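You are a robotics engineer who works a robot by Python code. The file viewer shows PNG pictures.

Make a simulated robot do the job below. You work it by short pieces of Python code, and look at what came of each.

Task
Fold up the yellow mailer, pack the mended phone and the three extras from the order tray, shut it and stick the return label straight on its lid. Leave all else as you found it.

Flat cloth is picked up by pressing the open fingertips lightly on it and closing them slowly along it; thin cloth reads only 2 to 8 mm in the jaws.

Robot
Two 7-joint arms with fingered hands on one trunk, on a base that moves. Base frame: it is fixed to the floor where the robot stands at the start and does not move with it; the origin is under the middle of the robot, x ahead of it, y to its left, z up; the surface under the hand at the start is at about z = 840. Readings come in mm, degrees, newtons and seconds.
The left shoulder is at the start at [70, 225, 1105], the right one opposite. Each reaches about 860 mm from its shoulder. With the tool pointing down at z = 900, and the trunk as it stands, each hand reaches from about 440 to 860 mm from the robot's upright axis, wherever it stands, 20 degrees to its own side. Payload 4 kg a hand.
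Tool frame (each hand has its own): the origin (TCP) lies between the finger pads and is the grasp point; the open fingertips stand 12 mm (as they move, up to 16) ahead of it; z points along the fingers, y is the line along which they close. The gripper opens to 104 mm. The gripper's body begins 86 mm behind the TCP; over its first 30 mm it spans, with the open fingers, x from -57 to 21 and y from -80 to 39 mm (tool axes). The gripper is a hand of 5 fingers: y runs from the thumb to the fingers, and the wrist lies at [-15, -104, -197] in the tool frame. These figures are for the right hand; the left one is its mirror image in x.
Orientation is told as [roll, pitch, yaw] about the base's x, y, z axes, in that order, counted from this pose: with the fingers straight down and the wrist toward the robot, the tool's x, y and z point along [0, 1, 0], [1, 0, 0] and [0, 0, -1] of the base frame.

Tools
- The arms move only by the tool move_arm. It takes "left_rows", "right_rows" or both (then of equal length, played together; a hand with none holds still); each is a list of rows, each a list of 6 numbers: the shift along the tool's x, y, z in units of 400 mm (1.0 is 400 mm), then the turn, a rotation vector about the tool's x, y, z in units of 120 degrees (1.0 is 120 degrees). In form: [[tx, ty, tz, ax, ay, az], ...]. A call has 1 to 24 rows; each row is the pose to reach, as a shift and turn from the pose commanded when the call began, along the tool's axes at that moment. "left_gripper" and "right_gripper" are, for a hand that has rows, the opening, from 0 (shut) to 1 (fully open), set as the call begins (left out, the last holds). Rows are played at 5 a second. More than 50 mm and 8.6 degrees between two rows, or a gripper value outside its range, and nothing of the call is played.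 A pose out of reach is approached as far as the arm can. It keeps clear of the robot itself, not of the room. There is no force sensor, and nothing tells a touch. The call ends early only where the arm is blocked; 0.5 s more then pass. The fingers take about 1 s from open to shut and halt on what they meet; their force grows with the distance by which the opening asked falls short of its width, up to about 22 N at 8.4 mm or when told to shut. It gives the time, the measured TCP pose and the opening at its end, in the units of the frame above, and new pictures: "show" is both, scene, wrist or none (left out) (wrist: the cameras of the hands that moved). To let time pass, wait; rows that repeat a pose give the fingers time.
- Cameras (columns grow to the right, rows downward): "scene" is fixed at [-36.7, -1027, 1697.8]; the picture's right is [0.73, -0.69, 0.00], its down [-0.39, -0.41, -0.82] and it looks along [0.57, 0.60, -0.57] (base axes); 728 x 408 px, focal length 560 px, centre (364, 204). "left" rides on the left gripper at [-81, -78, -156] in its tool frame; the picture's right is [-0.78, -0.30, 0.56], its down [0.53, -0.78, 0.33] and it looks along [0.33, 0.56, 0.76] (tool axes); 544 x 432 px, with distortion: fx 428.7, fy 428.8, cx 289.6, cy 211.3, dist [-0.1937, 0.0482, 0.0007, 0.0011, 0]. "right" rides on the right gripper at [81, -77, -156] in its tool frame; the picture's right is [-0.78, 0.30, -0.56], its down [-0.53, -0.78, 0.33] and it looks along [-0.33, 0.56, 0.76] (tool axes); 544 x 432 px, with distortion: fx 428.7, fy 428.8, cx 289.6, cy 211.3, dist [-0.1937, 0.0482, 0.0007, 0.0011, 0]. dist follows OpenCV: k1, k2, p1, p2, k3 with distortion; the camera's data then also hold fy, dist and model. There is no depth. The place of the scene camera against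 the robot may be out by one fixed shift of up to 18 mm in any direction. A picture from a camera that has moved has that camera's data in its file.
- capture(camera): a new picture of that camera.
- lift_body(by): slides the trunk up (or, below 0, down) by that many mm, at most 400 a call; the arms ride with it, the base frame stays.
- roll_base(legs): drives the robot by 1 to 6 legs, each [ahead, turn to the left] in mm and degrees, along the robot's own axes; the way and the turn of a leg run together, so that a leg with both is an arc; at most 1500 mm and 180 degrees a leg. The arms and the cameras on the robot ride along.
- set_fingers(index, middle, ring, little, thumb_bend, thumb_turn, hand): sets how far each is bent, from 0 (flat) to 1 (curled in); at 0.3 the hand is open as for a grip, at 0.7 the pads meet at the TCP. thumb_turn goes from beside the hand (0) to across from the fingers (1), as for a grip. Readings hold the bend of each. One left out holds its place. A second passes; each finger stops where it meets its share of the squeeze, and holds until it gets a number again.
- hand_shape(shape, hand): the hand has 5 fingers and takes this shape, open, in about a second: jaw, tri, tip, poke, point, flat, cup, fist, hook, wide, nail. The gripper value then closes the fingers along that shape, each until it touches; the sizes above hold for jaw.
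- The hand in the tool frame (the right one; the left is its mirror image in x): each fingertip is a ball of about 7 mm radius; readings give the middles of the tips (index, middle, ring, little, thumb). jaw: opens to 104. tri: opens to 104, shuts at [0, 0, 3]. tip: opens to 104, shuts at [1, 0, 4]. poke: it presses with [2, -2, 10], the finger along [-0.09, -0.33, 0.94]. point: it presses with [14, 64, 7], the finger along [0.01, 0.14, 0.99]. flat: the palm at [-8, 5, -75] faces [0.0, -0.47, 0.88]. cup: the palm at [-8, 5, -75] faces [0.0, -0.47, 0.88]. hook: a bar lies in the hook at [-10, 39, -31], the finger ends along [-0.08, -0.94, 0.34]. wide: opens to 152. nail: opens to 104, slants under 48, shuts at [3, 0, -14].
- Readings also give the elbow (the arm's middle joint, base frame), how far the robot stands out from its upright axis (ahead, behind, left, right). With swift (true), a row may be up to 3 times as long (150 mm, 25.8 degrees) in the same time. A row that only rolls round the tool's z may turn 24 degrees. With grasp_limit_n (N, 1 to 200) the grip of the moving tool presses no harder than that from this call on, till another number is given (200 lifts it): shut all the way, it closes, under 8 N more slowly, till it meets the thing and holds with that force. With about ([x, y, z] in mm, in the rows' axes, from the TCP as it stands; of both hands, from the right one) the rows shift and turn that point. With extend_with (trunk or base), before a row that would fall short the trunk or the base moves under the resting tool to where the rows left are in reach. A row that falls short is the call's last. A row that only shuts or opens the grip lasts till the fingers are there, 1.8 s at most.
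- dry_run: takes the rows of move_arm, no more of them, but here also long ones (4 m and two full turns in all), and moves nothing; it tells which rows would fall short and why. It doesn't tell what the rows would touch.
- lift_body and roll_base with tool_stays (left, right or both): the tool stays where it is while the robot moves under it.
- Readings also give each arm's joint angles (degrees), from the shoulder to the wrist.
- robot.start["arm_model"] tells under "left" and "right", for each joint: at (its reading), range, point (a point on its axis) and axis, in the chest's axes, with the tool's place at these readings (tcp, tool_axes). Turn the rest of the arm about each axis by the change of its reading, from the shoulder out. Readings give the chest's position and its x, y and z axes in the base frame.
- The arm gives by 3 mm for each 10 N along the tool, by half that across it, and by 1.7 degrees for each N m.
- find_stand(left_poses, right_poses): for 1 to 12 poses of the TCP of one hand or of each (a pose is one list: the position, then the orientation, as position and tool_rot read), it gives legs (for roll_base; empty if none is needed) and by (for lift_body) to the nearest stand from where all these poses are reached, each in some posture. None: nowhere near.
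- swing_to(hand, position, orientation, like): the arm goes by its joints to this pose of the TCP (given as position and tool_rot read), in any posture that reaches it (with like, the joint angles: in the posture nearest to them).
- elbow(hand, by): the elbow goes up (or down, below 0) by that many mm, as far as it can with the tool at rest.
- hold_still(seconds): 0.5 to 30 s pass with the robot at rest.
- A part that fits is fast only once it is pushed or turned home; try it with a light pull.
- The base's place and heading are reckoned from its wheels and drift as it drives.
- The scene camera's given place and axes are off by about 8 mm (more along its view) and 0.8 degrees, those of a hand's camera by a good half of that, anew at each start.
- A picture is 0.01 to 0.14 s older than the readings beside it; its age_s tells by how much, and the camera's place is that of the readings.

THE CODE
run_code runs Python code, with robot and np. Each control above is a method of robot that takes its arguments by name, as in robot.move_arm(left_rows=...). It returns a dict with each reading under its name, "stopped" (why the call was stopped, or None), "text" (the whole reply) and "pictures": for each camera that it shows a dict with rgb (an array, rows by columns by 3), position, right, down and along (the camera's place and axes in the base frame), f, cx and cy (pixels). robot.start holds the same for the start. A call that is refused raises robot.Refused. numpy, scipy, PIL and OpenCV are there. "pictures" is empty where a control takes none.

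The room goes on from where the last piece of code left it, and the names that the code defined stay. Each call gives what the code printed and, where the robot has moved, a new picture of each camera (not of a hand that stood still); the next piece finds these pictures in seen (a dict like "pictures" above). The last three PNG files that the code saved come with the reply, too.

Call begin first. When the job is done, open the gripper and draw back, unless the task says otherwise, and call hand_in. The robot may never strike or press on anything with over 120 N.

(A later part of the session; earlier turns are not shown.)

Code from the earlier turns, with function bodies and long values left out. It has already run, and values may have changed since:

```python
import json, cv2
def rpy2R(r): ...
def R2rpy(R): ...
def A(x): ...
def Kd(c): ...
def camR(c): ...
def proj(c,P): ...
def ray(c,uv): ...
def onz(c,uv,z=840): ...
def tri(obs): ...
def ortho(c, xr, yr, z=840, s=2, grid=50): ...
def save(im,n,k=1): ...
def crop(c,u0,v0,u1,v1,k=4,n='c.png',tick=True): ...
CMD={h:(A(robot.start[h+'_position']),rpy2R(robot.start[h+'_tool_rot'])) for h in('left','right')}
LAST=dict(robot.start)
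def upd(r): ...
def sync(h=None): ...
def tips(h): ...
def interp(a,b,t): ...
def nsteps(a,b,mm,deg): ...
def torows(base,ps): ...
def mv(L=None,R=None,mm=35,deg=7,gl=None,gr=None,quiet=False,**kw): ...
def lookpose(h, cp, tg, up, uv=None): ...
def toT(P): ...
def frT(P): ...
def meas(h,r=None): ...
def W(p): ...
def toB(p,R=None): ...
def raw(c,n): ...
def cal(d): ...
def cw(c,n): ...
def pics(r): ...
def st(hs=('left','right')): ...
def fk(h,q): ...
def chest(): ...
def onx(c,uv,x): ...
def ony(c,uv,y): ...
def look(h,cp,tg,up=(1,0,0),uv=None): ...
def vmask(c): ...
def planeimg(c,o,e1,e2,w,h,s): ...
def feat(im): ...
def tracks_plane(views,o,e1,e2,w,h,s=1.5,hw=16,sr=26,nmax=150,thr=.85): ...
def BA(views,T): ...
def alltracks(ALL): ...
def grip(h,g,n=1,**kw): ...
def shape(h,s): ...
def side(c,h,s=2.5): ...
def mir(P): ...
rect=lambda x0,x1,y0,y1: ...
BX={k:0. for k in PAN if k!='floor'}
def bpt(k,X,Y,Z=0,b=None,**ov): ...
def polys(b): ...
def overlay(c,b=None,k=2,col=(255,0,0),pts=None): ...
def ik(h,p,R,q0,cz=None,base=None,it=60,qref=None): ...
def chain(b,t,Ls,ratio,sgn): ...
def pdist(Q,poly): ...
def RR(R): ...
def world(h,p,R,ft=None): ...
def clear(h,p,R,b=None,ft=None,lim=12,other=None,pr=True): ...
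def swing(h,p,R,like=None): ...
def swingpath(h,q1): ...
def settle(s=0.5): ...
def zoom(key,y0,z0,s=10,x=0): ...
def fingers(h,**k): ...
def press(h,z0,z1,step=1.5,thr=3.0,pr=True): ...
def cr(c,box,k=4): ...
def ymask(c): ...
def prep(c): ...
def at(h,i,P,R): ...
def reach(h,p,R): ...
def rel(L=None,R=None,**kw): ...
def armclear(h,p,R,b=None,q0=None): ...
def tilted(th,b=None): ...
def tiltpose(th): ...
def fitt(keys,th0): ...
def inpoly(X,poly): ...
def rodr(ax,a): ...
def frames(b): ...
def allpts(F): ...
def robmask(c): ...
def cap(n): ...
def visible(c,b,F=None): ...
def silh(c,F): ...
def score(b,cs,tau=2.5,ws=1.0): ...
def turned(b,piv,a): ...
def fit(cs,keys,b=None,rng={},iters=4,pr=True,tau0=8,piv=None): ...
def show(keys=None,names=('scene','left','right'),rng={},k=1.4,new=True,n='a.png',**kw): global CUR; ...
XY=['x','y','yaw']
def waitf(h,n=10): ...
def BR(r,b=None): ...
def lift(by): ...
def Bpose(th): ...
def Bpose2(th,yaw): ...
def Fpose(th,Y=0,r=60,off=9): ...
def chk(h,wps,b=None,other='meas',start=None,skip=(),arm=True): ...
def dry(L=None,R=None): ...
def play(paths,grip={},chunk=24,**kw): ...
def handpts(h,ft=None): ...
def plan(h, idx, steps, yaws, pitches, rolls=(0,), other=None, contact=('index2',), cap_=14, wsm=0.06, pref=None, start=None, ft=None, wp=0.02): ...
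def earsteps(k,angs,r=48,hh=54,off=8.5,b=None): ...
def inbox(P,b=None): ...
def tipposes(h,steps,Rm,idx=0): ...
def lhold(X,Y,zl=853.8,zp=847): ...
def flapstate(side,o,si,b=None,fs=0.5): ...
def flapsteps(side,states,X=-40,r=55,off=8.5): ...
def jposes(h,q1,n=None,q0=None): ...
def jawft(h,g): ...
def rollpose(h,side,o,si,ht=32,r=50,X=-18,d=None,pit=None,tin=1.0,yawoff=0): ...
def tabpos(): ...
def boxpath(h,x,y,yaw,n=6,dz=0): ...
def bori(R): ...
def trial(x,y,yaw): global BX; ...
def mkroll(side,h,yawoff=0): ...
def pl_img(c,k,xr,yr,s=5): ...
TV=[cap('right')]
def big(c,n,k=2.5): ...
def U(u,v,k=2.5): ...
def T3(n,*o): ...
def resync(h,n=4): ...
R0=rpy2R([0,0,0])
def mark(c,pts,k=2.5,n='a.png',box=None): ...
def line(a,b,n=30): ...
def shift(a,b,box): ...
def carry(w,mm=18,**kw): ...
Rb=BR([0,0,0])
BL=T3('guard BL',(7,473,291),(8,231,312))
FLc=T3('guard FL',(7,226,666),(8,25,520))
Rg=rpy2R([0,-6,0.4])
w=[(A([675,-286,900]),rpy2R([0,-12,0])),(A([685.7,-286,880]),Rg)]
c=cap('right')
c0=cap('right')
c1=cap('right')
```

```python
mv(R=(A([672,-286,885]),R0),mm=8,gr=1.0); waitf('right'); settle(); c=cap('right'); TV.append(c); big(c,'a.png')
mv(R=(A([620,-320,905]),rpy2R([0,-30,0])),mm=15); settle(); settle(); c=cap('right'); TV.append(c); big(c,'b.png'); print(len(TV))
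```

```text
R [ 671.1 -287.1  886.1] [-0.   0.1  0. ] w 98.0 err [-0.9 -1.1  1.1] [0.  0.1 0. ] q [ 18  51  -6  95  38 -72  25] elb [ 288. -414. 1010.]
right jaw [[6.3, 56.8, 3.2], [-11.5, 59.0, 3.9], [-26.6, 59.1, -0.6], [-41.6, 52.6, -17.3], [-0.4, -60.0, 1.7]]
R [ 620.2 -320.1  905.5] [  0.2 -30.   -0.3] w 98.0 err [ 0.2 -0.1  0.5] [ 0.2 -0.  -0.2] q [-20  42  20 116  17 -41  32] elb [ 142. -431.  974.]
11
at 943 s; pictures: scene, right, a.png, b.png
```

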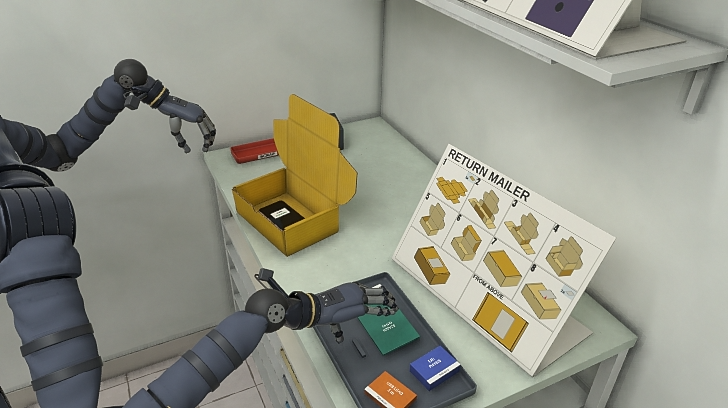

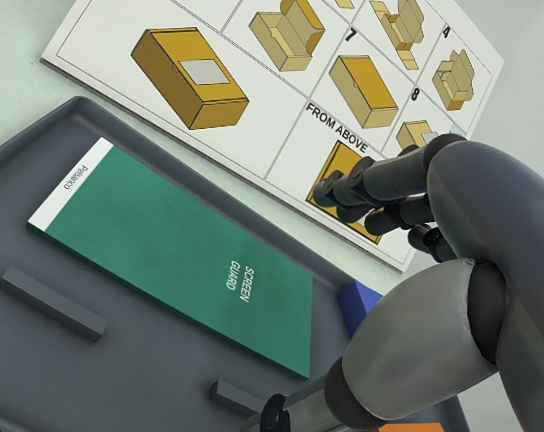

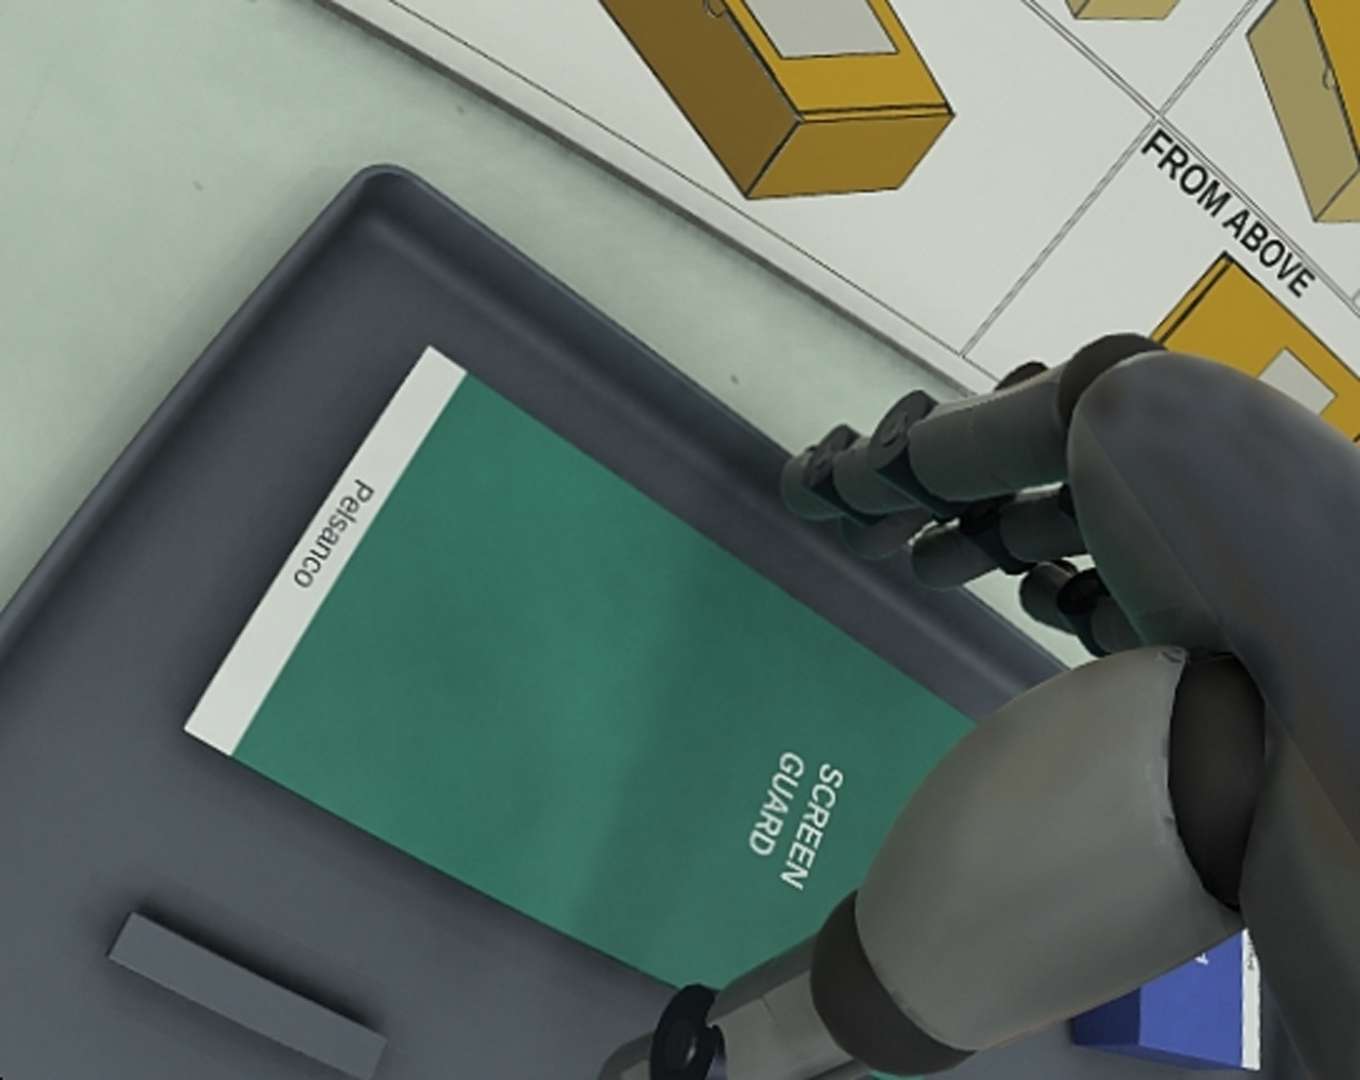

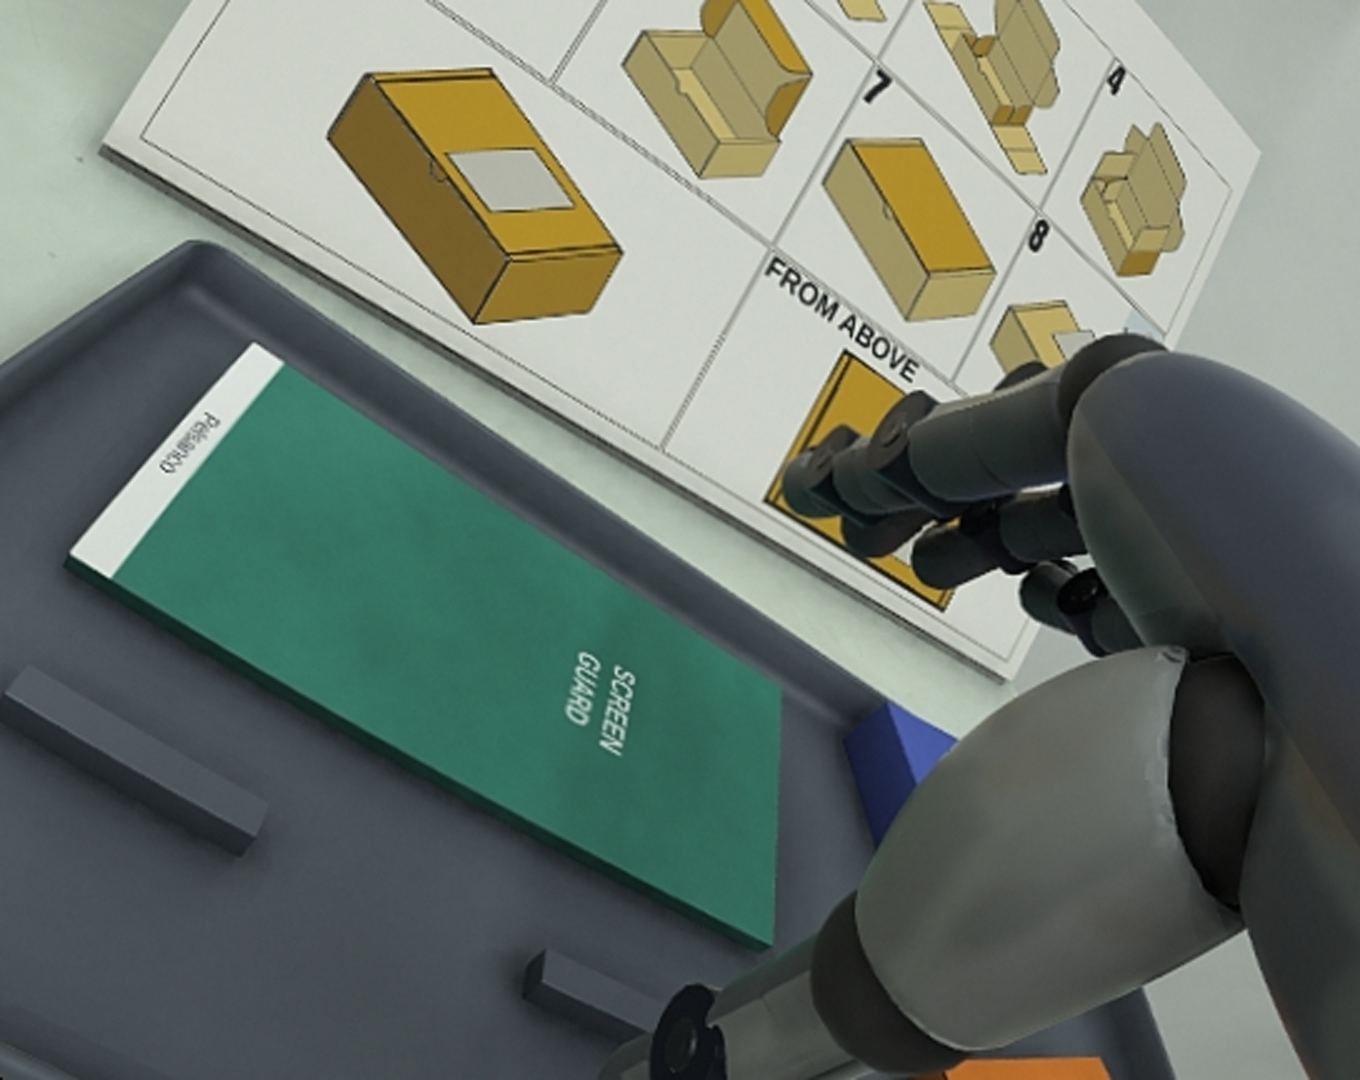

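```python
BL=T3('guard BL',(9,430,345),(10,253,342)); FLc=T3('guard FL',(9,184,729),(10,70,552))
BRc=np.ravel(onz(TV[10],U(780,687),BL[2])); FRc=np.ravel(onz(TV[10],U(773,942),FLc[2])); print(BRc,FRc,np.linalg.norm(BL-FLc))
T3('rib BL',(9,133,912),(10,29,666)); T3('rib FL',(9,108,956),(10,3,694)); T3('rib BR',(9,387,1040),(10,268,805))
print(onz(TV[10],U(251,838),852),[onz(TV[10],U(242,857),z) for z in (844,846)])
Rg=R0@rodr((0,1,0),np.radians(7)); print((Rg@A([-42,0,0])).round(1))
mv(R=(A([676,-284,895]),Rg),mm=15,gr=0.9); waitf('right')
print(LAST['right_bend'])
fingers('right',little=0.52); waitf('right'); print(tips('right'),LAST['right_bend'])
```

```text
guard BL [ 718.9 -203.5  860.3] [0.3, 0.3]
guard FL [ 635.7 -203.7  849.6] [0.4, 0.4]
[ 718.8 -371.4  860.3] [ 636.8 -371.9  849.6] 83.87669187148494
rib BL [ 606.7 -211.   850.7] [0.5, 0.5]
rib FL [ 599.2 -210.7  850.6] [0.3, 0.3]
rib BR [ 606.  -256.3  851. ] [0.4, 0.4]
[[ 597.5 -256.2  852. ]] [array([[ 599.5, -257.3,  844. ]]), array([[ 598., -257.,  846.]])]
[  0.  -41.7  -5.1]
R [ 675.8 -283.8  895.8] [7.  0.5 0.2] w 93.5 err [-0.2  0.2  0.8] [-0.   0.5  0.2] q [ 18  54  -6  92  47 -68  26] elb [ 287. -428. 1022.]
right jaw [[6.3, 53.9, 3.7], [-11.0, 53.9, 3.6], [-27.4, 54.2, 0.8], [-43.2, 53.3, -16.5], [-0.4, -55.1, 3.7]]
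[0.34, 0.34, 0.34, 0.35, 0.34, 0.98]
right fingers [[6.3, 53.9, 3.7], [-11.0, 53.9, 3.6], [-27.4, 54.2, 0.8], [-42.9, 33.5, -11.9], [-0.4, -55.1, 3.7]]
[[ 729.6 -277.   893. ]
 [ 729.7 -294.2  891. ]
 [ 730.  -310.8  891.8]
 [ 709.4 -327.9  902.6]
 [ 620.6 -284.1  892.8]] [0.34, 0.34, 0.34, 0.52, 0.35, 0.98]
at 950 s; pictures: scene, right
```

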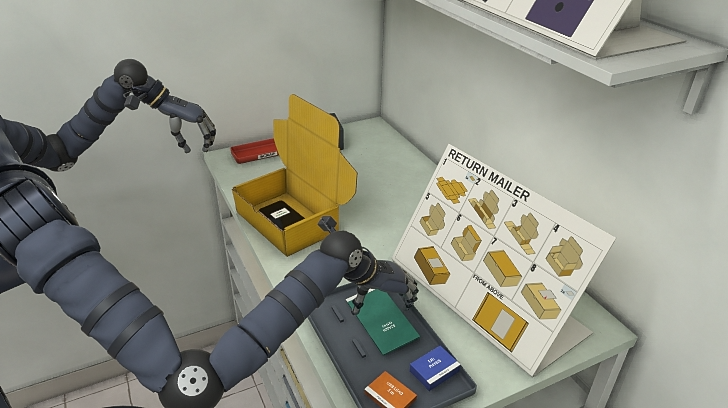

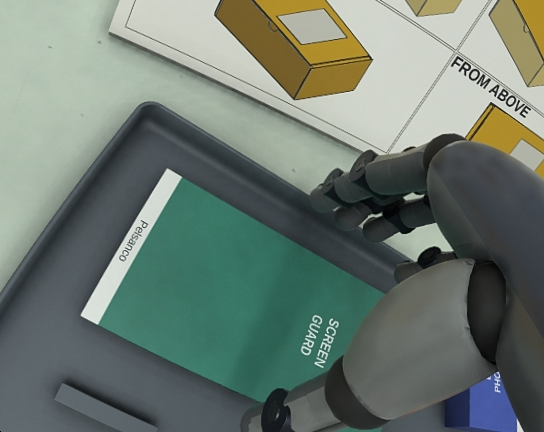

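```python
Rg=rpy2R([0,-1,0])@rodr((0,1,0),np.radians(10))
fingers('right',little=0.50); waitf('right')
pg=A([677.3,-284,875]); mv(R=(pg,Rg),mm=8); settle(); print(tips('right'))
ims=[]
for z in (864,860,858,856.5,855.5):
    pg[2]=z; mv(R=(pg.copy(),Rg),mm=3); settle(); c=cap('right'); T_=tips('right'); print(T_[:,2].round(1))
    im=cv2.resize(c['rgb'],None,fx=3,fy=3,interpolation=cv2.INTER_CUBIC)
    for P,col in [([636,-203.7,849.6],(255,0,0)),([635.3,-203.7,855.3],(0,0,255)),([718.9,-203.5,860.3],(255,0,0)),([718.9,-203.5,855.3],(0,0,255))]:
        cv2.circle(im,tuple(np.int32((proj(c,A([P]))[0]+.5)*3)),3,col,-1)
    ims.append(im[330:1030,200:600])
save(np.hstack(ims),'a.png')
```

```text
right fingers [[6.3, 53.9, 3.7], [-11.0, 53.9, 3.6], [-27.4, 54.2, 0.8], [-42.3, 36.2, -12.5], [-0.4, -55.1, 3.7]]
R [ 676.6 -282.9  876.3] [ 9.9 -1.1  0.2] w 93.9 err [-0.7  1.1  1.3] [-0.1 -0.1  0.2] q [ 15  53  -4  91  48 -63  24] elb [ 277. -423. 1014.]
[[ 730.3 -275.6  874.7]
 [ 730.4 -292.6  871.8]
 [ 730.8 -309.3  871.7]
 [ 712.6 -326.3  881.9]
 [ 621.4 -282.5  871.4]]
R [ 678.5 -283.7  865.1] [ 9.9 -1.   0.2] w 93.9 err [1.2 0.3 1.1] [-0.1 -0.   0.2] q [ 14  52  -5  90  48 -62  24] elb [ 276. -422. 1009.]
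[863.7 860.8 860.7 870.9 860.4]
R [ 677.4 -282.3  860.3] [ 9.9 -1.1  0.2] w 93.9 err [0.1 1.7 0.3] [-0.1 -0.1  0.2] q [ 14  52  -5  90  48 -61  24] elb [ 272. -424. 1009.]
[858.7 855.8 855.7 865.9 855.4]
R [ 676.5 -283.   859.9] [ 9.9 -1.1  0.2] w 93.9 err [-0.8  1.   1.9] [-0.1 -0.1  0.2] q [ 14  52  -5  90  47 -61  24] elb [ 272. -424. 1009.]
[858.2 855.3 855.2 865.4 854.9]
R [ 677.1 -283.8  856.7] [ 9.9 -1.1  0.2] w 93.9 err [-0.2  0.2  0.2] [-0.1 -0.1  0.2] q [ 14  52  -5  89  47 -61  24] elb [ 272. -419. 1007.]
[855.2 852.3 852.2 862.4 851.9]
R [ 677.1 -283.9  856.4] [ 9.8 -1.1  0.3] w 93.9 err [-0.2  0.1  0.9] [-0.2 -0.1  0.3] q [ 14  52  -5  89  47 -61  24] elb [ 272. -419. 1007.]
[855.  852.1 852.1 862.3 851.5]
at 959 s; pictures: scene, right, a.png
```

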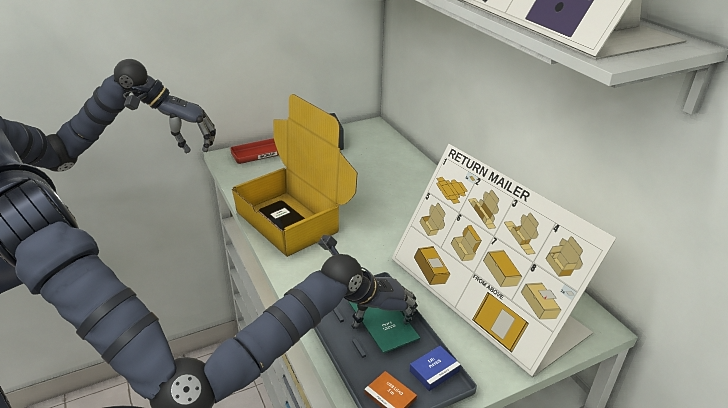

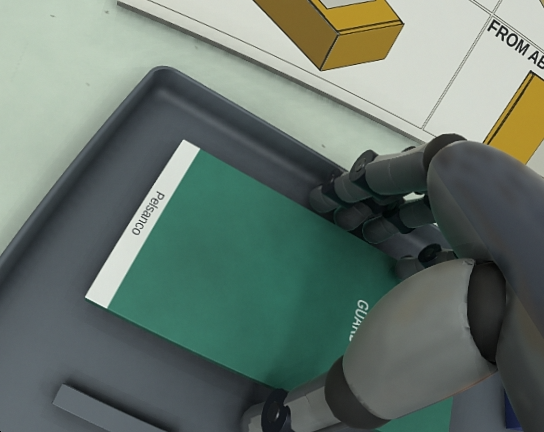

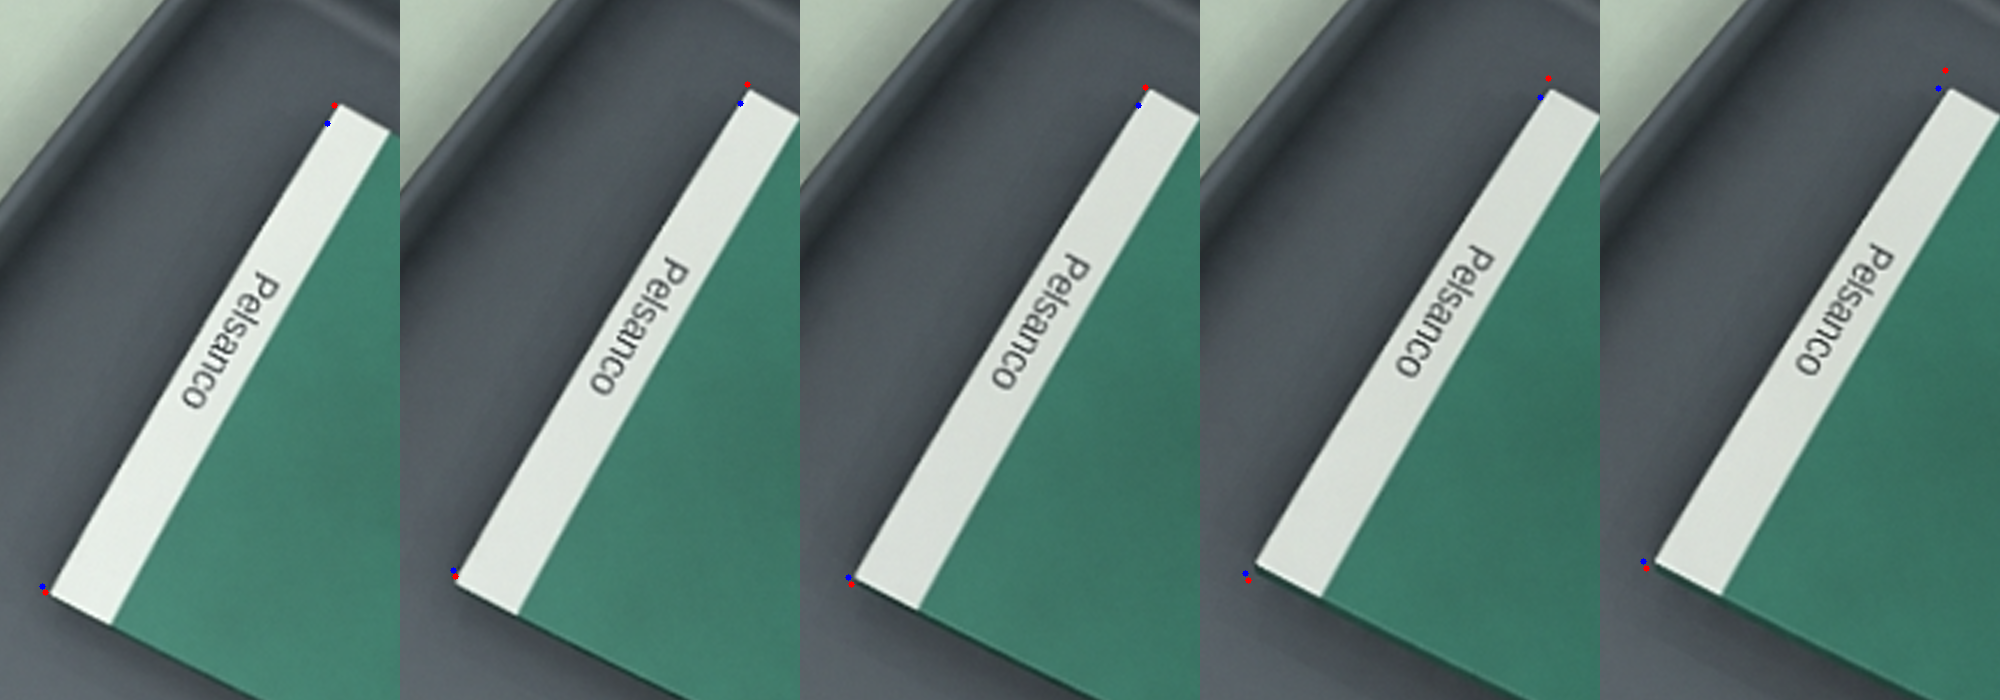

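```python
fingers('right',index=0.37,middle=0.37,ring=0.37,thumb_bend=0.38); waitf('right')
fingers('right',index=0.5,middle=0.5,ring=0.5,thumb_bend=0.5); waitf('right'); st(['right']); print(tips('right'))
c0=cap('right')
pg[2]=866; mv(R=(pg.copy(),Rg),mm=2); settle(); settle()
c1=cap('right'); print(tips('right'))
save(np.hstack([cv2.resize(c['rgb'],None,fx=1.7,fy=1.7,interpolation=cv2.INTER_CUBIC) for c in (c0,c1)]),'a.png')
```

```text
right fingers [[6.3, 53.9, 3.7], [-13.0, 49.8, 3.8], [-27.3, 50.6, 0.6], [-42.0, 35.4, -11.6], [0.5, -49.9, 3.3]]
right fingers [[6.6, 48.9, 4.9], [-11.3, 48.4, 3.6], [-29.5, 47.4, 0.8], [-42.4, 36.0, -11.9], [3.6, -46.0, 3.2]]
R [ 676.9 -284.   856.5] [ 9.8 -1.3  0.2] w 80.4 err [-0.4  0.   1. ] [-0.2 -0.3  0.2] q [ 14  52  -5  90  47 -61  24] elb [ 270. -423. 1007.]
[[ 725.9 -276.5  853.9]
 [ 725.5 -294.4  852.1]
 [ 724.5 -312.8  851.8]
 [ 713.  -327.7  861.8]
 [ 631.  -280.1  852.9]]
R [ 678.2 -282.5  868.2] [ 9.9 -1.1  0.1] w 80.4 err [0.9 1.5 2.2] [-0.1 -0.1  0.1] q [ 15  52  -5  90  48 -62  24] elb [ 278. -425. 1010.]
[[ 727.1 -275.1  865.1]
 [ 726.6 -292.9  863.3]
 [ 725.7 -311.3  863. ]
 [ 714.1 -326.2  873. ]
 [ 632.2 -278.5  864.5]]
at 967 s; pictures: scene, right, a.png
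```

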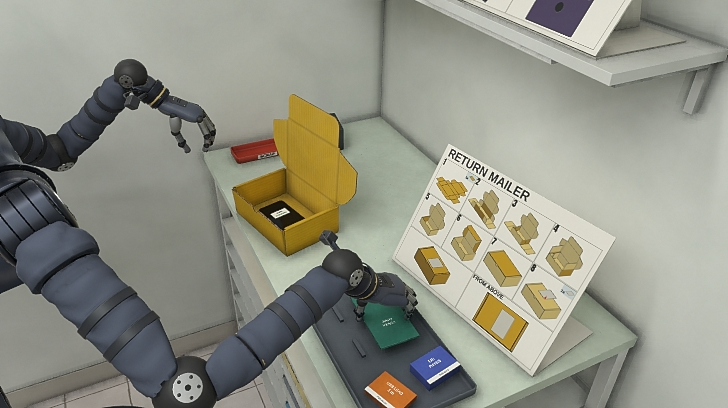

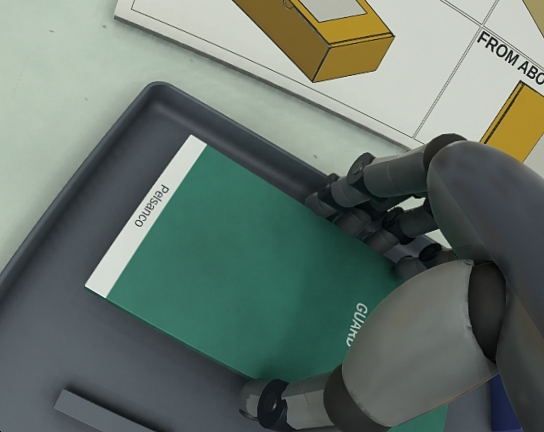

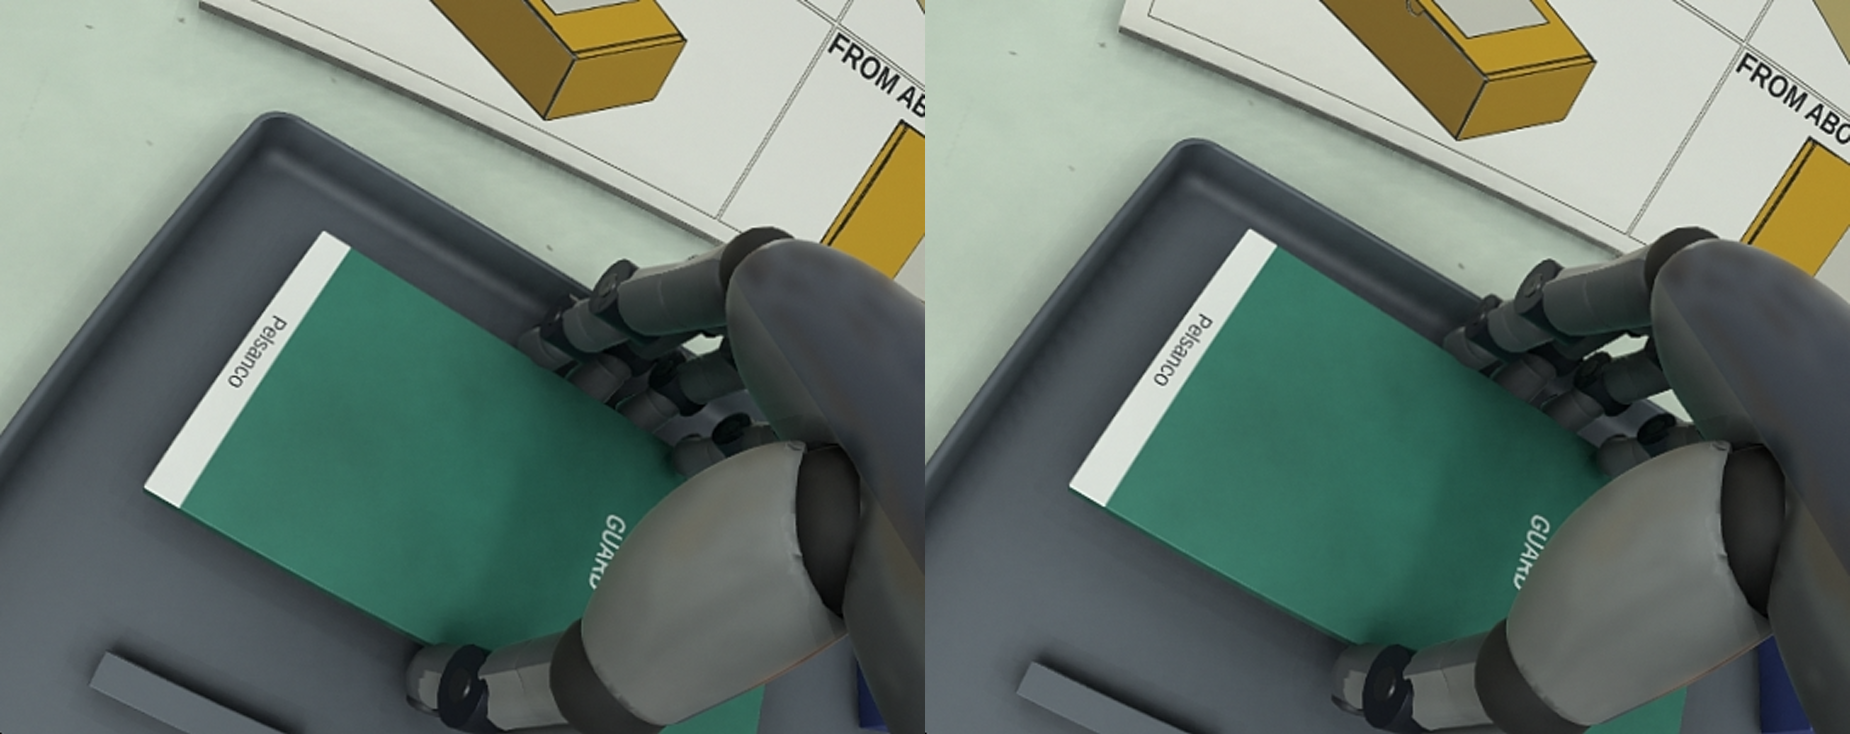

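```python
p,R=meas('right'); zz=855.3+p[2]-856.5
a=np.ravel(onz(c1,U(1249-925,229,1.7),zz)); b=np.ravel(onz(c1,U(1069-925,486,1.7),zz)); print(a,b,np.linalg.norm(a-b))
gy=np.degrees(np.arctan2(*(a-b)[[1,0]])); gc=(a+b)/2+84*A([np.sin(np.radians(gy)),-np.cos(np.radians(gy)),0]); print('yaw',gy,'centre rel TCP',gc-p)
Rz=lambda a: rodr((0,0,1),np.radians(a))
Rgb=Rz(BX['yaw']-gy*0.7)@Rg; off=Rz(BX['yaw']-gy*0.7)@(gc-p); off[2]=0
w=[(A([670,-284,900]),Rg),(A([640,-220,935]),Rz(3)@Rg),(A([630,-130,952]),Rz(8)@Rg),(bpt('floor',0,-140,111),Rgb),(bpt('floor',0,0,111)-off,Rgb)]
chk('right',w+[(bpt('floor',0,0,15)-off,Rgb)]); ok=dry(R=w+[(bpt('floor',0,0,15)-off,Rgb)])
if ok:
    carry(w,mm=15); show(XY+['F','B'])
```

```text
[ 724.6 -204.7  866.7] [ 640.2 -201.   866.7] 84.50568688057558
yaw -2.4990149542401743 centre rel TCP [ 0.6 -4.3 -1.2]
chk r tray/ring2:-3@[ 675 -284  877] | floor/ring2:2@[623 132 858] | table/ring2:4@[623 132 858] | B/middle0:12@[623 132 858] | lid/middle0:14@[623 132 885] ikerr 1 elbv -183 q [ 41  14 -42  86  17 -74  47]
dry: every row is in reach
R [ 670.6 -284.7  899.6] [ 9.9 -1.1  0.1] w 80.4 err [ 0.6 -0.7 -0.4] [-0.1 -0.1  0.1] q [ 15  55  -3  94  50 -66  26] elb [ 273. -434. 1021.]
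R [ 640.1 -218.7  936.2] [ 9.9 -1.   3.2] w 80.4 err [0.1 1.3 1.2] [-0.1 -0.   0.2] q [ 18  54  -6 106  47 -75  34] elb [ 284. -426. 1022.]
R [ 629.7 -128.3  951.9] [10.1 -0.9  7.7] w 80.4 err [-0.3  1.7 -0.1] [ 0.1  0.1 -0.3] q [ 28  46 -16 110  41 -82  38] elb [ 323. -382. 1007.]
R [657.9  -9.  956.5] [10.1 -1.  14.6] w 80.4 err [ 1.8 -0.4  2.5] [ 0.1  0.  -0.3] q [ 42  30 -28  98  34 -84  36] elb [ 380. -285. 1000.]
R [622.9 133.2 956.2] [10.1 -1.  14.6] w 80.4 err [0.2 1.4 2.2] [ 0.1  0.  -0.3] q [ 49  14 -40  92  22 -87  47] elb [ 396. -184. 1002.]
fit {'x': 624.3, 'y': 126.2, 'yaw': 13.3, 'F': 84.5, 'B': 85.5}
at 977 s; pictures: scene, right, a.png
```

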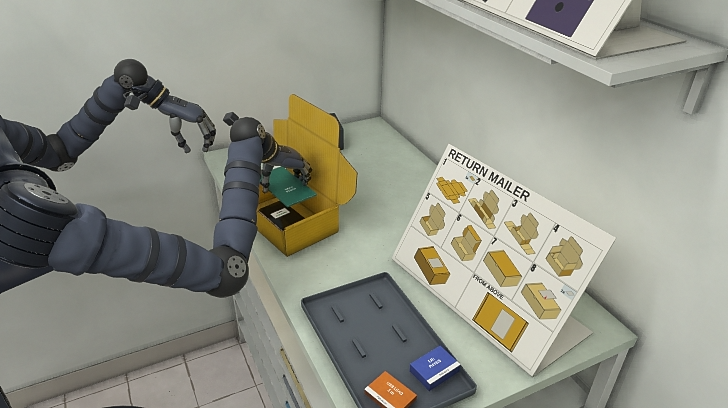

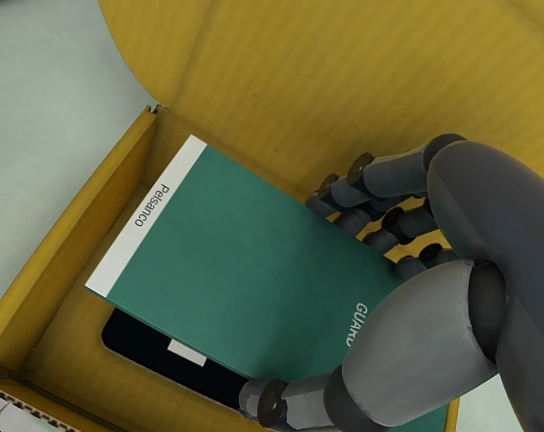

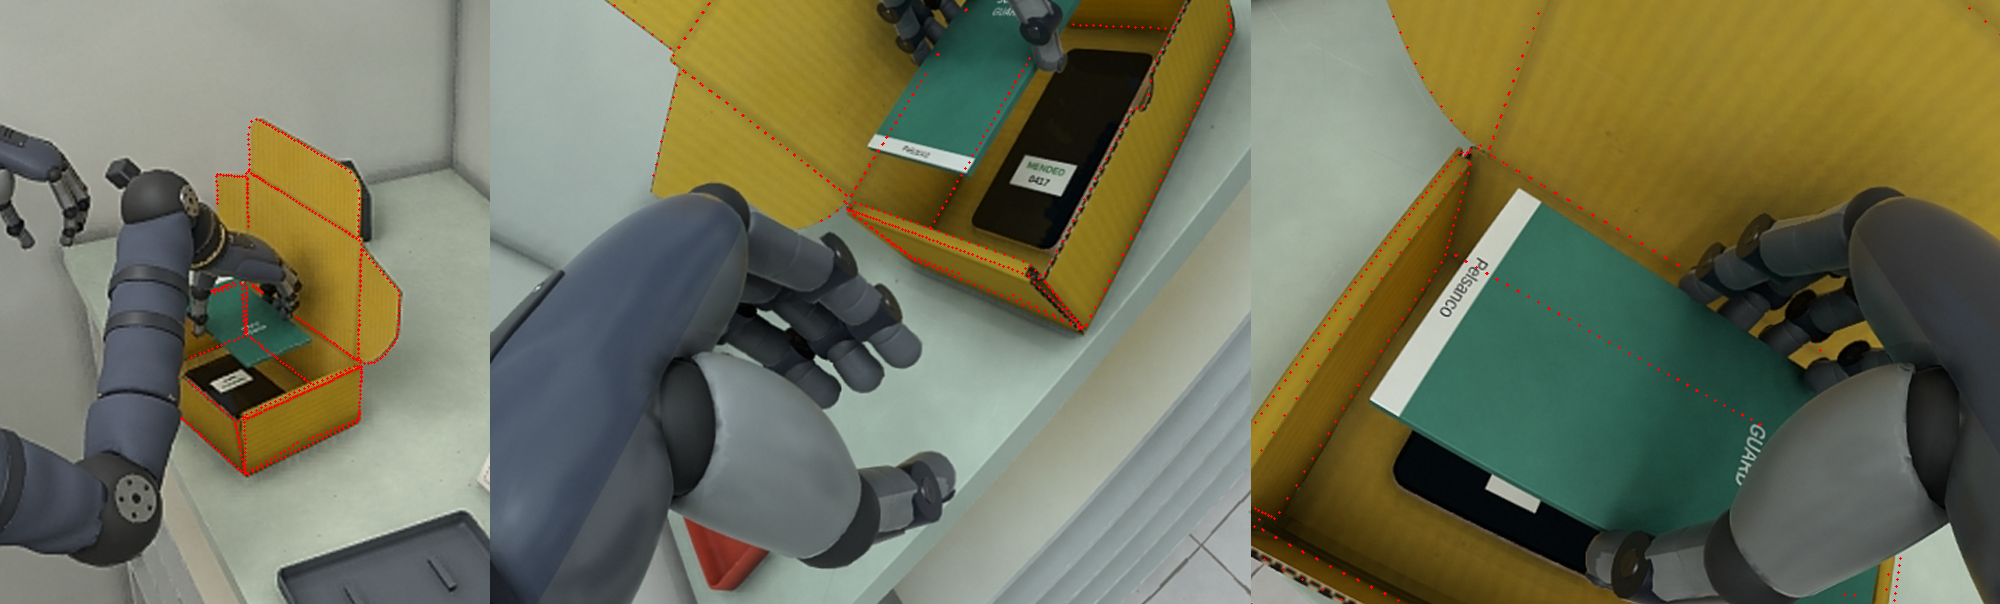

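```python
BX.update(x=623.5,y=127.0,yaw=13.3)
pb=bpt('floor',0,-1,0)-off
pb[2]=875; mv(R=(pb.copy(),Rgb),mm=10); pb[2]=861; mv(R=(pb.copy(),Rgb),mm=4); settle()
press('right',859,856,1.0,3.2)
show(n='b.png')
fingers('right',index=0.36,middle=0.36,ring=0.36,thumb_bend=0.37); waitf('right')
pb[2]=868; mv(R=(pb.copy(),Rgb),mm=3,quiet=True); pb[2]=955; mv(R=(pb.copy(),Rgb),mm=15); settle()
show(XY+['F','B'])
```

```text
R [623.  128.6 877.6] [10.1 -1.1 14.7] w 80.4 err [ 1.  -1.5  2.6] [ 0.1 -0.1 -0.2] q [ 42  14 -41  88  18 -77  47] elb [ 369. -193.  970.]
R [621.7 130.7 861.5] [10.1 -1.  14.6] w 80.4 err [-0.4  0.6  0.5] [ 0.1  0.  -0.3] q [ 41  14 -42  87  17 -75  47] elb [ 365. -192.  973.]
859.0:0.7 858.0:1.4 857.0:2.3 856.0:1.7 
R [621.1 131.  857.7] [10.  -1.1 14.7] w 80.4 err [-0.9  1.   1.7] [ 0.  -0.1 -0.2] q [ 40  14 -42  86  17 -74  47] elb [ 361. -194.  965.]
right fingers [[6.0, 49.3, 4.6], [-11.5, 50.8, 4.5], [-29.2, 50.4, -0.1], [-42.2, 35.9, -13.1], [2.5, -52.5, 2.8]]
R [622.4 130.7 957.8] [10.2 -1.1 14.7] w 87.3 err [0.3 0.6 2.8] [ 0.2 -0.  -0.2] q [ 49  14 -39  92  22 -87  46] elb [ 395. -184. 1001.]
fit {'x': 622.3, 'y': 127.8, 'yaw': 12.7, 'F': 85.9, 'B': 84.8}
at 990 s; pictures: scene, right, b.png, a.png
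```

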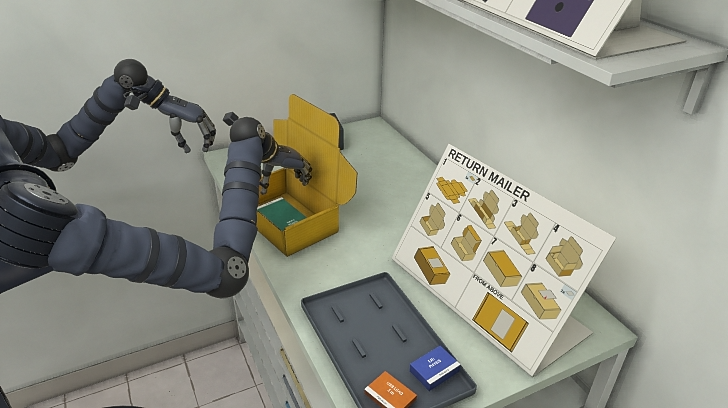

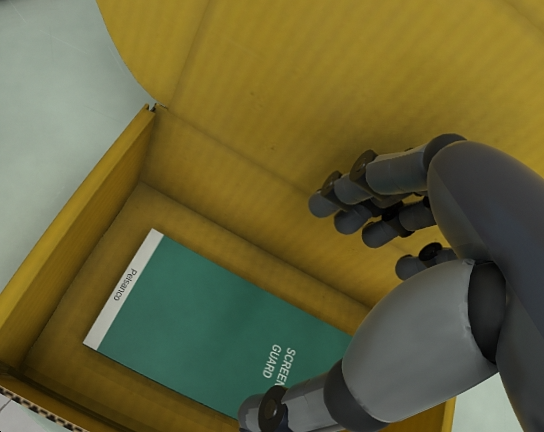

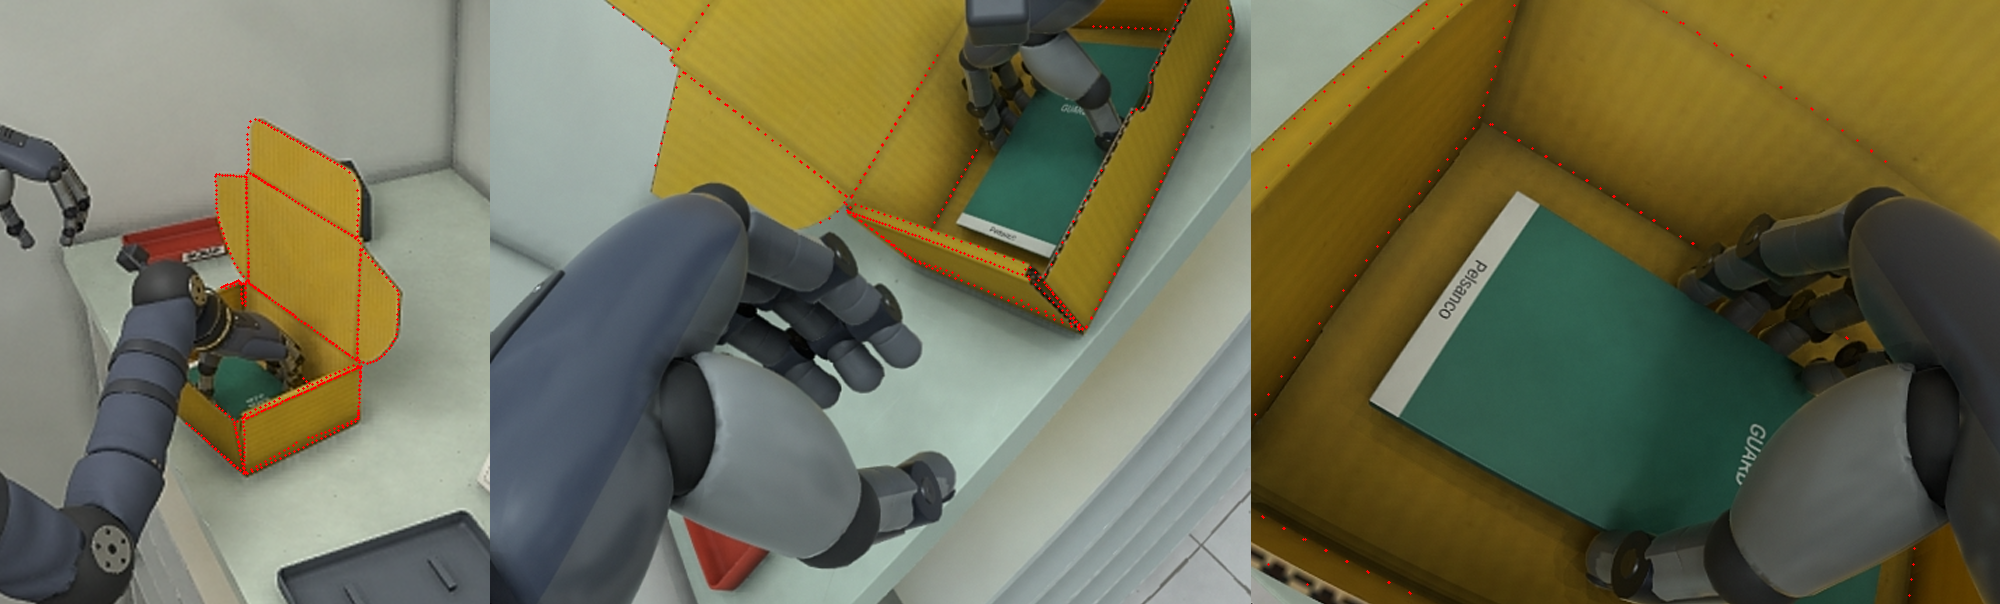

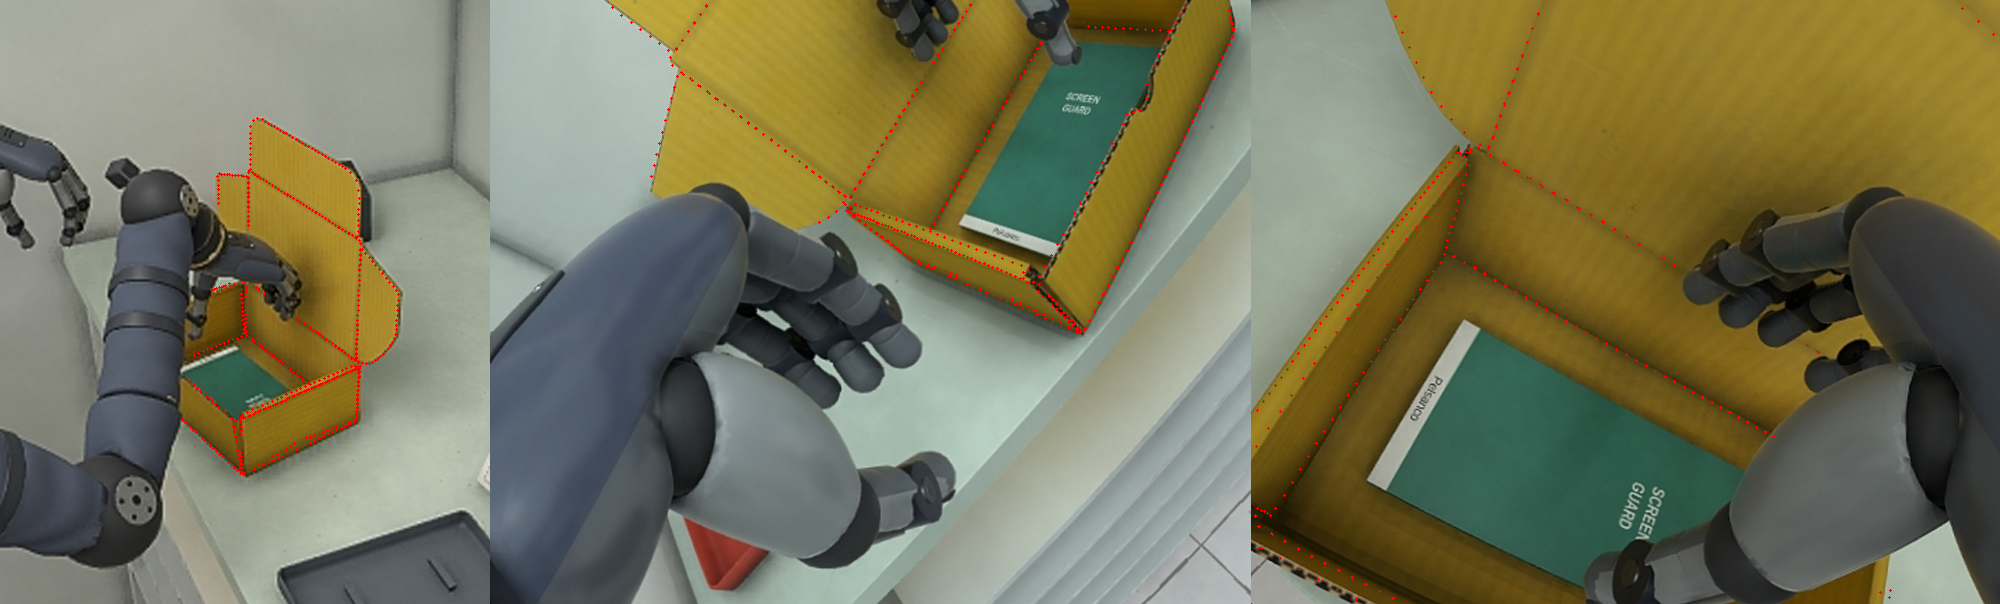

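```python
US=A([np.ravel(onz(TV[1],U(*p),858.8)) for p in [(267,635),(569,699),(553,926),(224,888)]]); print(US.round(1))
EA=A([np.ravel(onz(TV[1],U(*p),867)) for p in [(500,267),(667,359),(610,584),(413,494)]]); print(EA.round(1))
uc=US.mean(0); d=(US[0]+US[1]-US[2]-US[3])/2; uy=np.degrees(np.arctan2(d[1],d[0])); print(uc,uy,np.linalg.norm(d))
Ru=rpy2R([0,0,uy]); pu=uc+Ru@A([6,0,0])
shape('right','jaw'); waitf('right')
w=[(bpt('floor',-5,-140,115),Rb),(A([620,-150,950]),rpy2R([0,0,15])),(A([610,-300,930]),Ru),(A([pu[0],pu[1],890]),Ru)]
ok=dry(R=w+[(A([pu[0],pu[1],856]),Ru)])
if ok:
    carry(w,mm=30,gr=0.68); waitf('right'); resync('right'); c=cap('right'); mark(c,sum([line(US[i],US[(i+1)%4],12) for i in range(4)],[])+sum([line(EA[i],EA[(i+1)%4],12) for i in range(4)],[])+list(tips('right'))); print(tips('right'))
```

```text
[[ 617.8 -413.1  858.8]
 [ 643.1 -484.6  858.8]
 [ 590.7 -503.4  858.8]
 [ 565.4 -431.8  858.8]]
[[ 738.2 -411.8  867. ]
 [ 747.6 -466.7  867. ]
 [ 673.  -479.4  867. ]
 [ 663.7 -424.5  867. ]]
[ 604.3 -458.2  858.8] 19.69441332709677 55.63278981065178
right jaw [[6.2, 56.9, 3.5], [-10.9, 59.3, 3.7], [-28.2, 60.2, -0.2], [-42.6, 54.8, -18.2], [0.1, -60.3, 2.2]]
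dry: every row is in reach
R [645.7  -8.8 959. ] [ 0.3 -0.1 13.2] w 71.9 err [-2.5  1.   1. ] [ 0.3 -0.  -0.2] q [ 46  30 -35 100  28 -92  38] elb [ 390. -273. 1014.]
R [ 620.1 -151.5  951.5] [ 0.  0. 15.] w 71.9 err [ 0.1 -1.5  1.5] [-0. -0.  0.] q [ 30  50 -20 111  42 -84  31] elb [ 325. -397. 1030.]
R [ 610.8 -301.   933.2] [ 0.3 -0.2 19.8] w 71.9 err [ 0.8 -1.   3.2] [ 0.3 -0.1  0.1] q [ -1  70   5 105  65 -62  11] elb [ 240. -488. 1089.]
R [ 602.5 -452.3  891.6] [ 0.3 -0.2 19.8] w 71.9 err [0.2 0.3 1.6] [ 0.3 -0.1  0.1] q [  0  48  34  85  60 -79 -29] elb [ 222. -432.  989.]
right jaw [[6.1, 41.5, 5.1], [-11.8, 41.3, 3.2], [-27.7, 43.0, -0.3], [-41.9, 45.5, -12.8], [0.4, -44.4, 3.3]]
resync right [-0.2  0.9  1.3] [0.4 0.7 0.2] [ 0.2 -0.   0.1]
[[ 638.2 -432.7  885. ]
 [ 644.1 -449.6  886.9]
 [ 651.1 -464.   890.4]
 [ 658.3 -476.4  902.9]
 [ 559.3 -467.2  887.2]]
at 1007 s; pictures: scene, right, a.png
```

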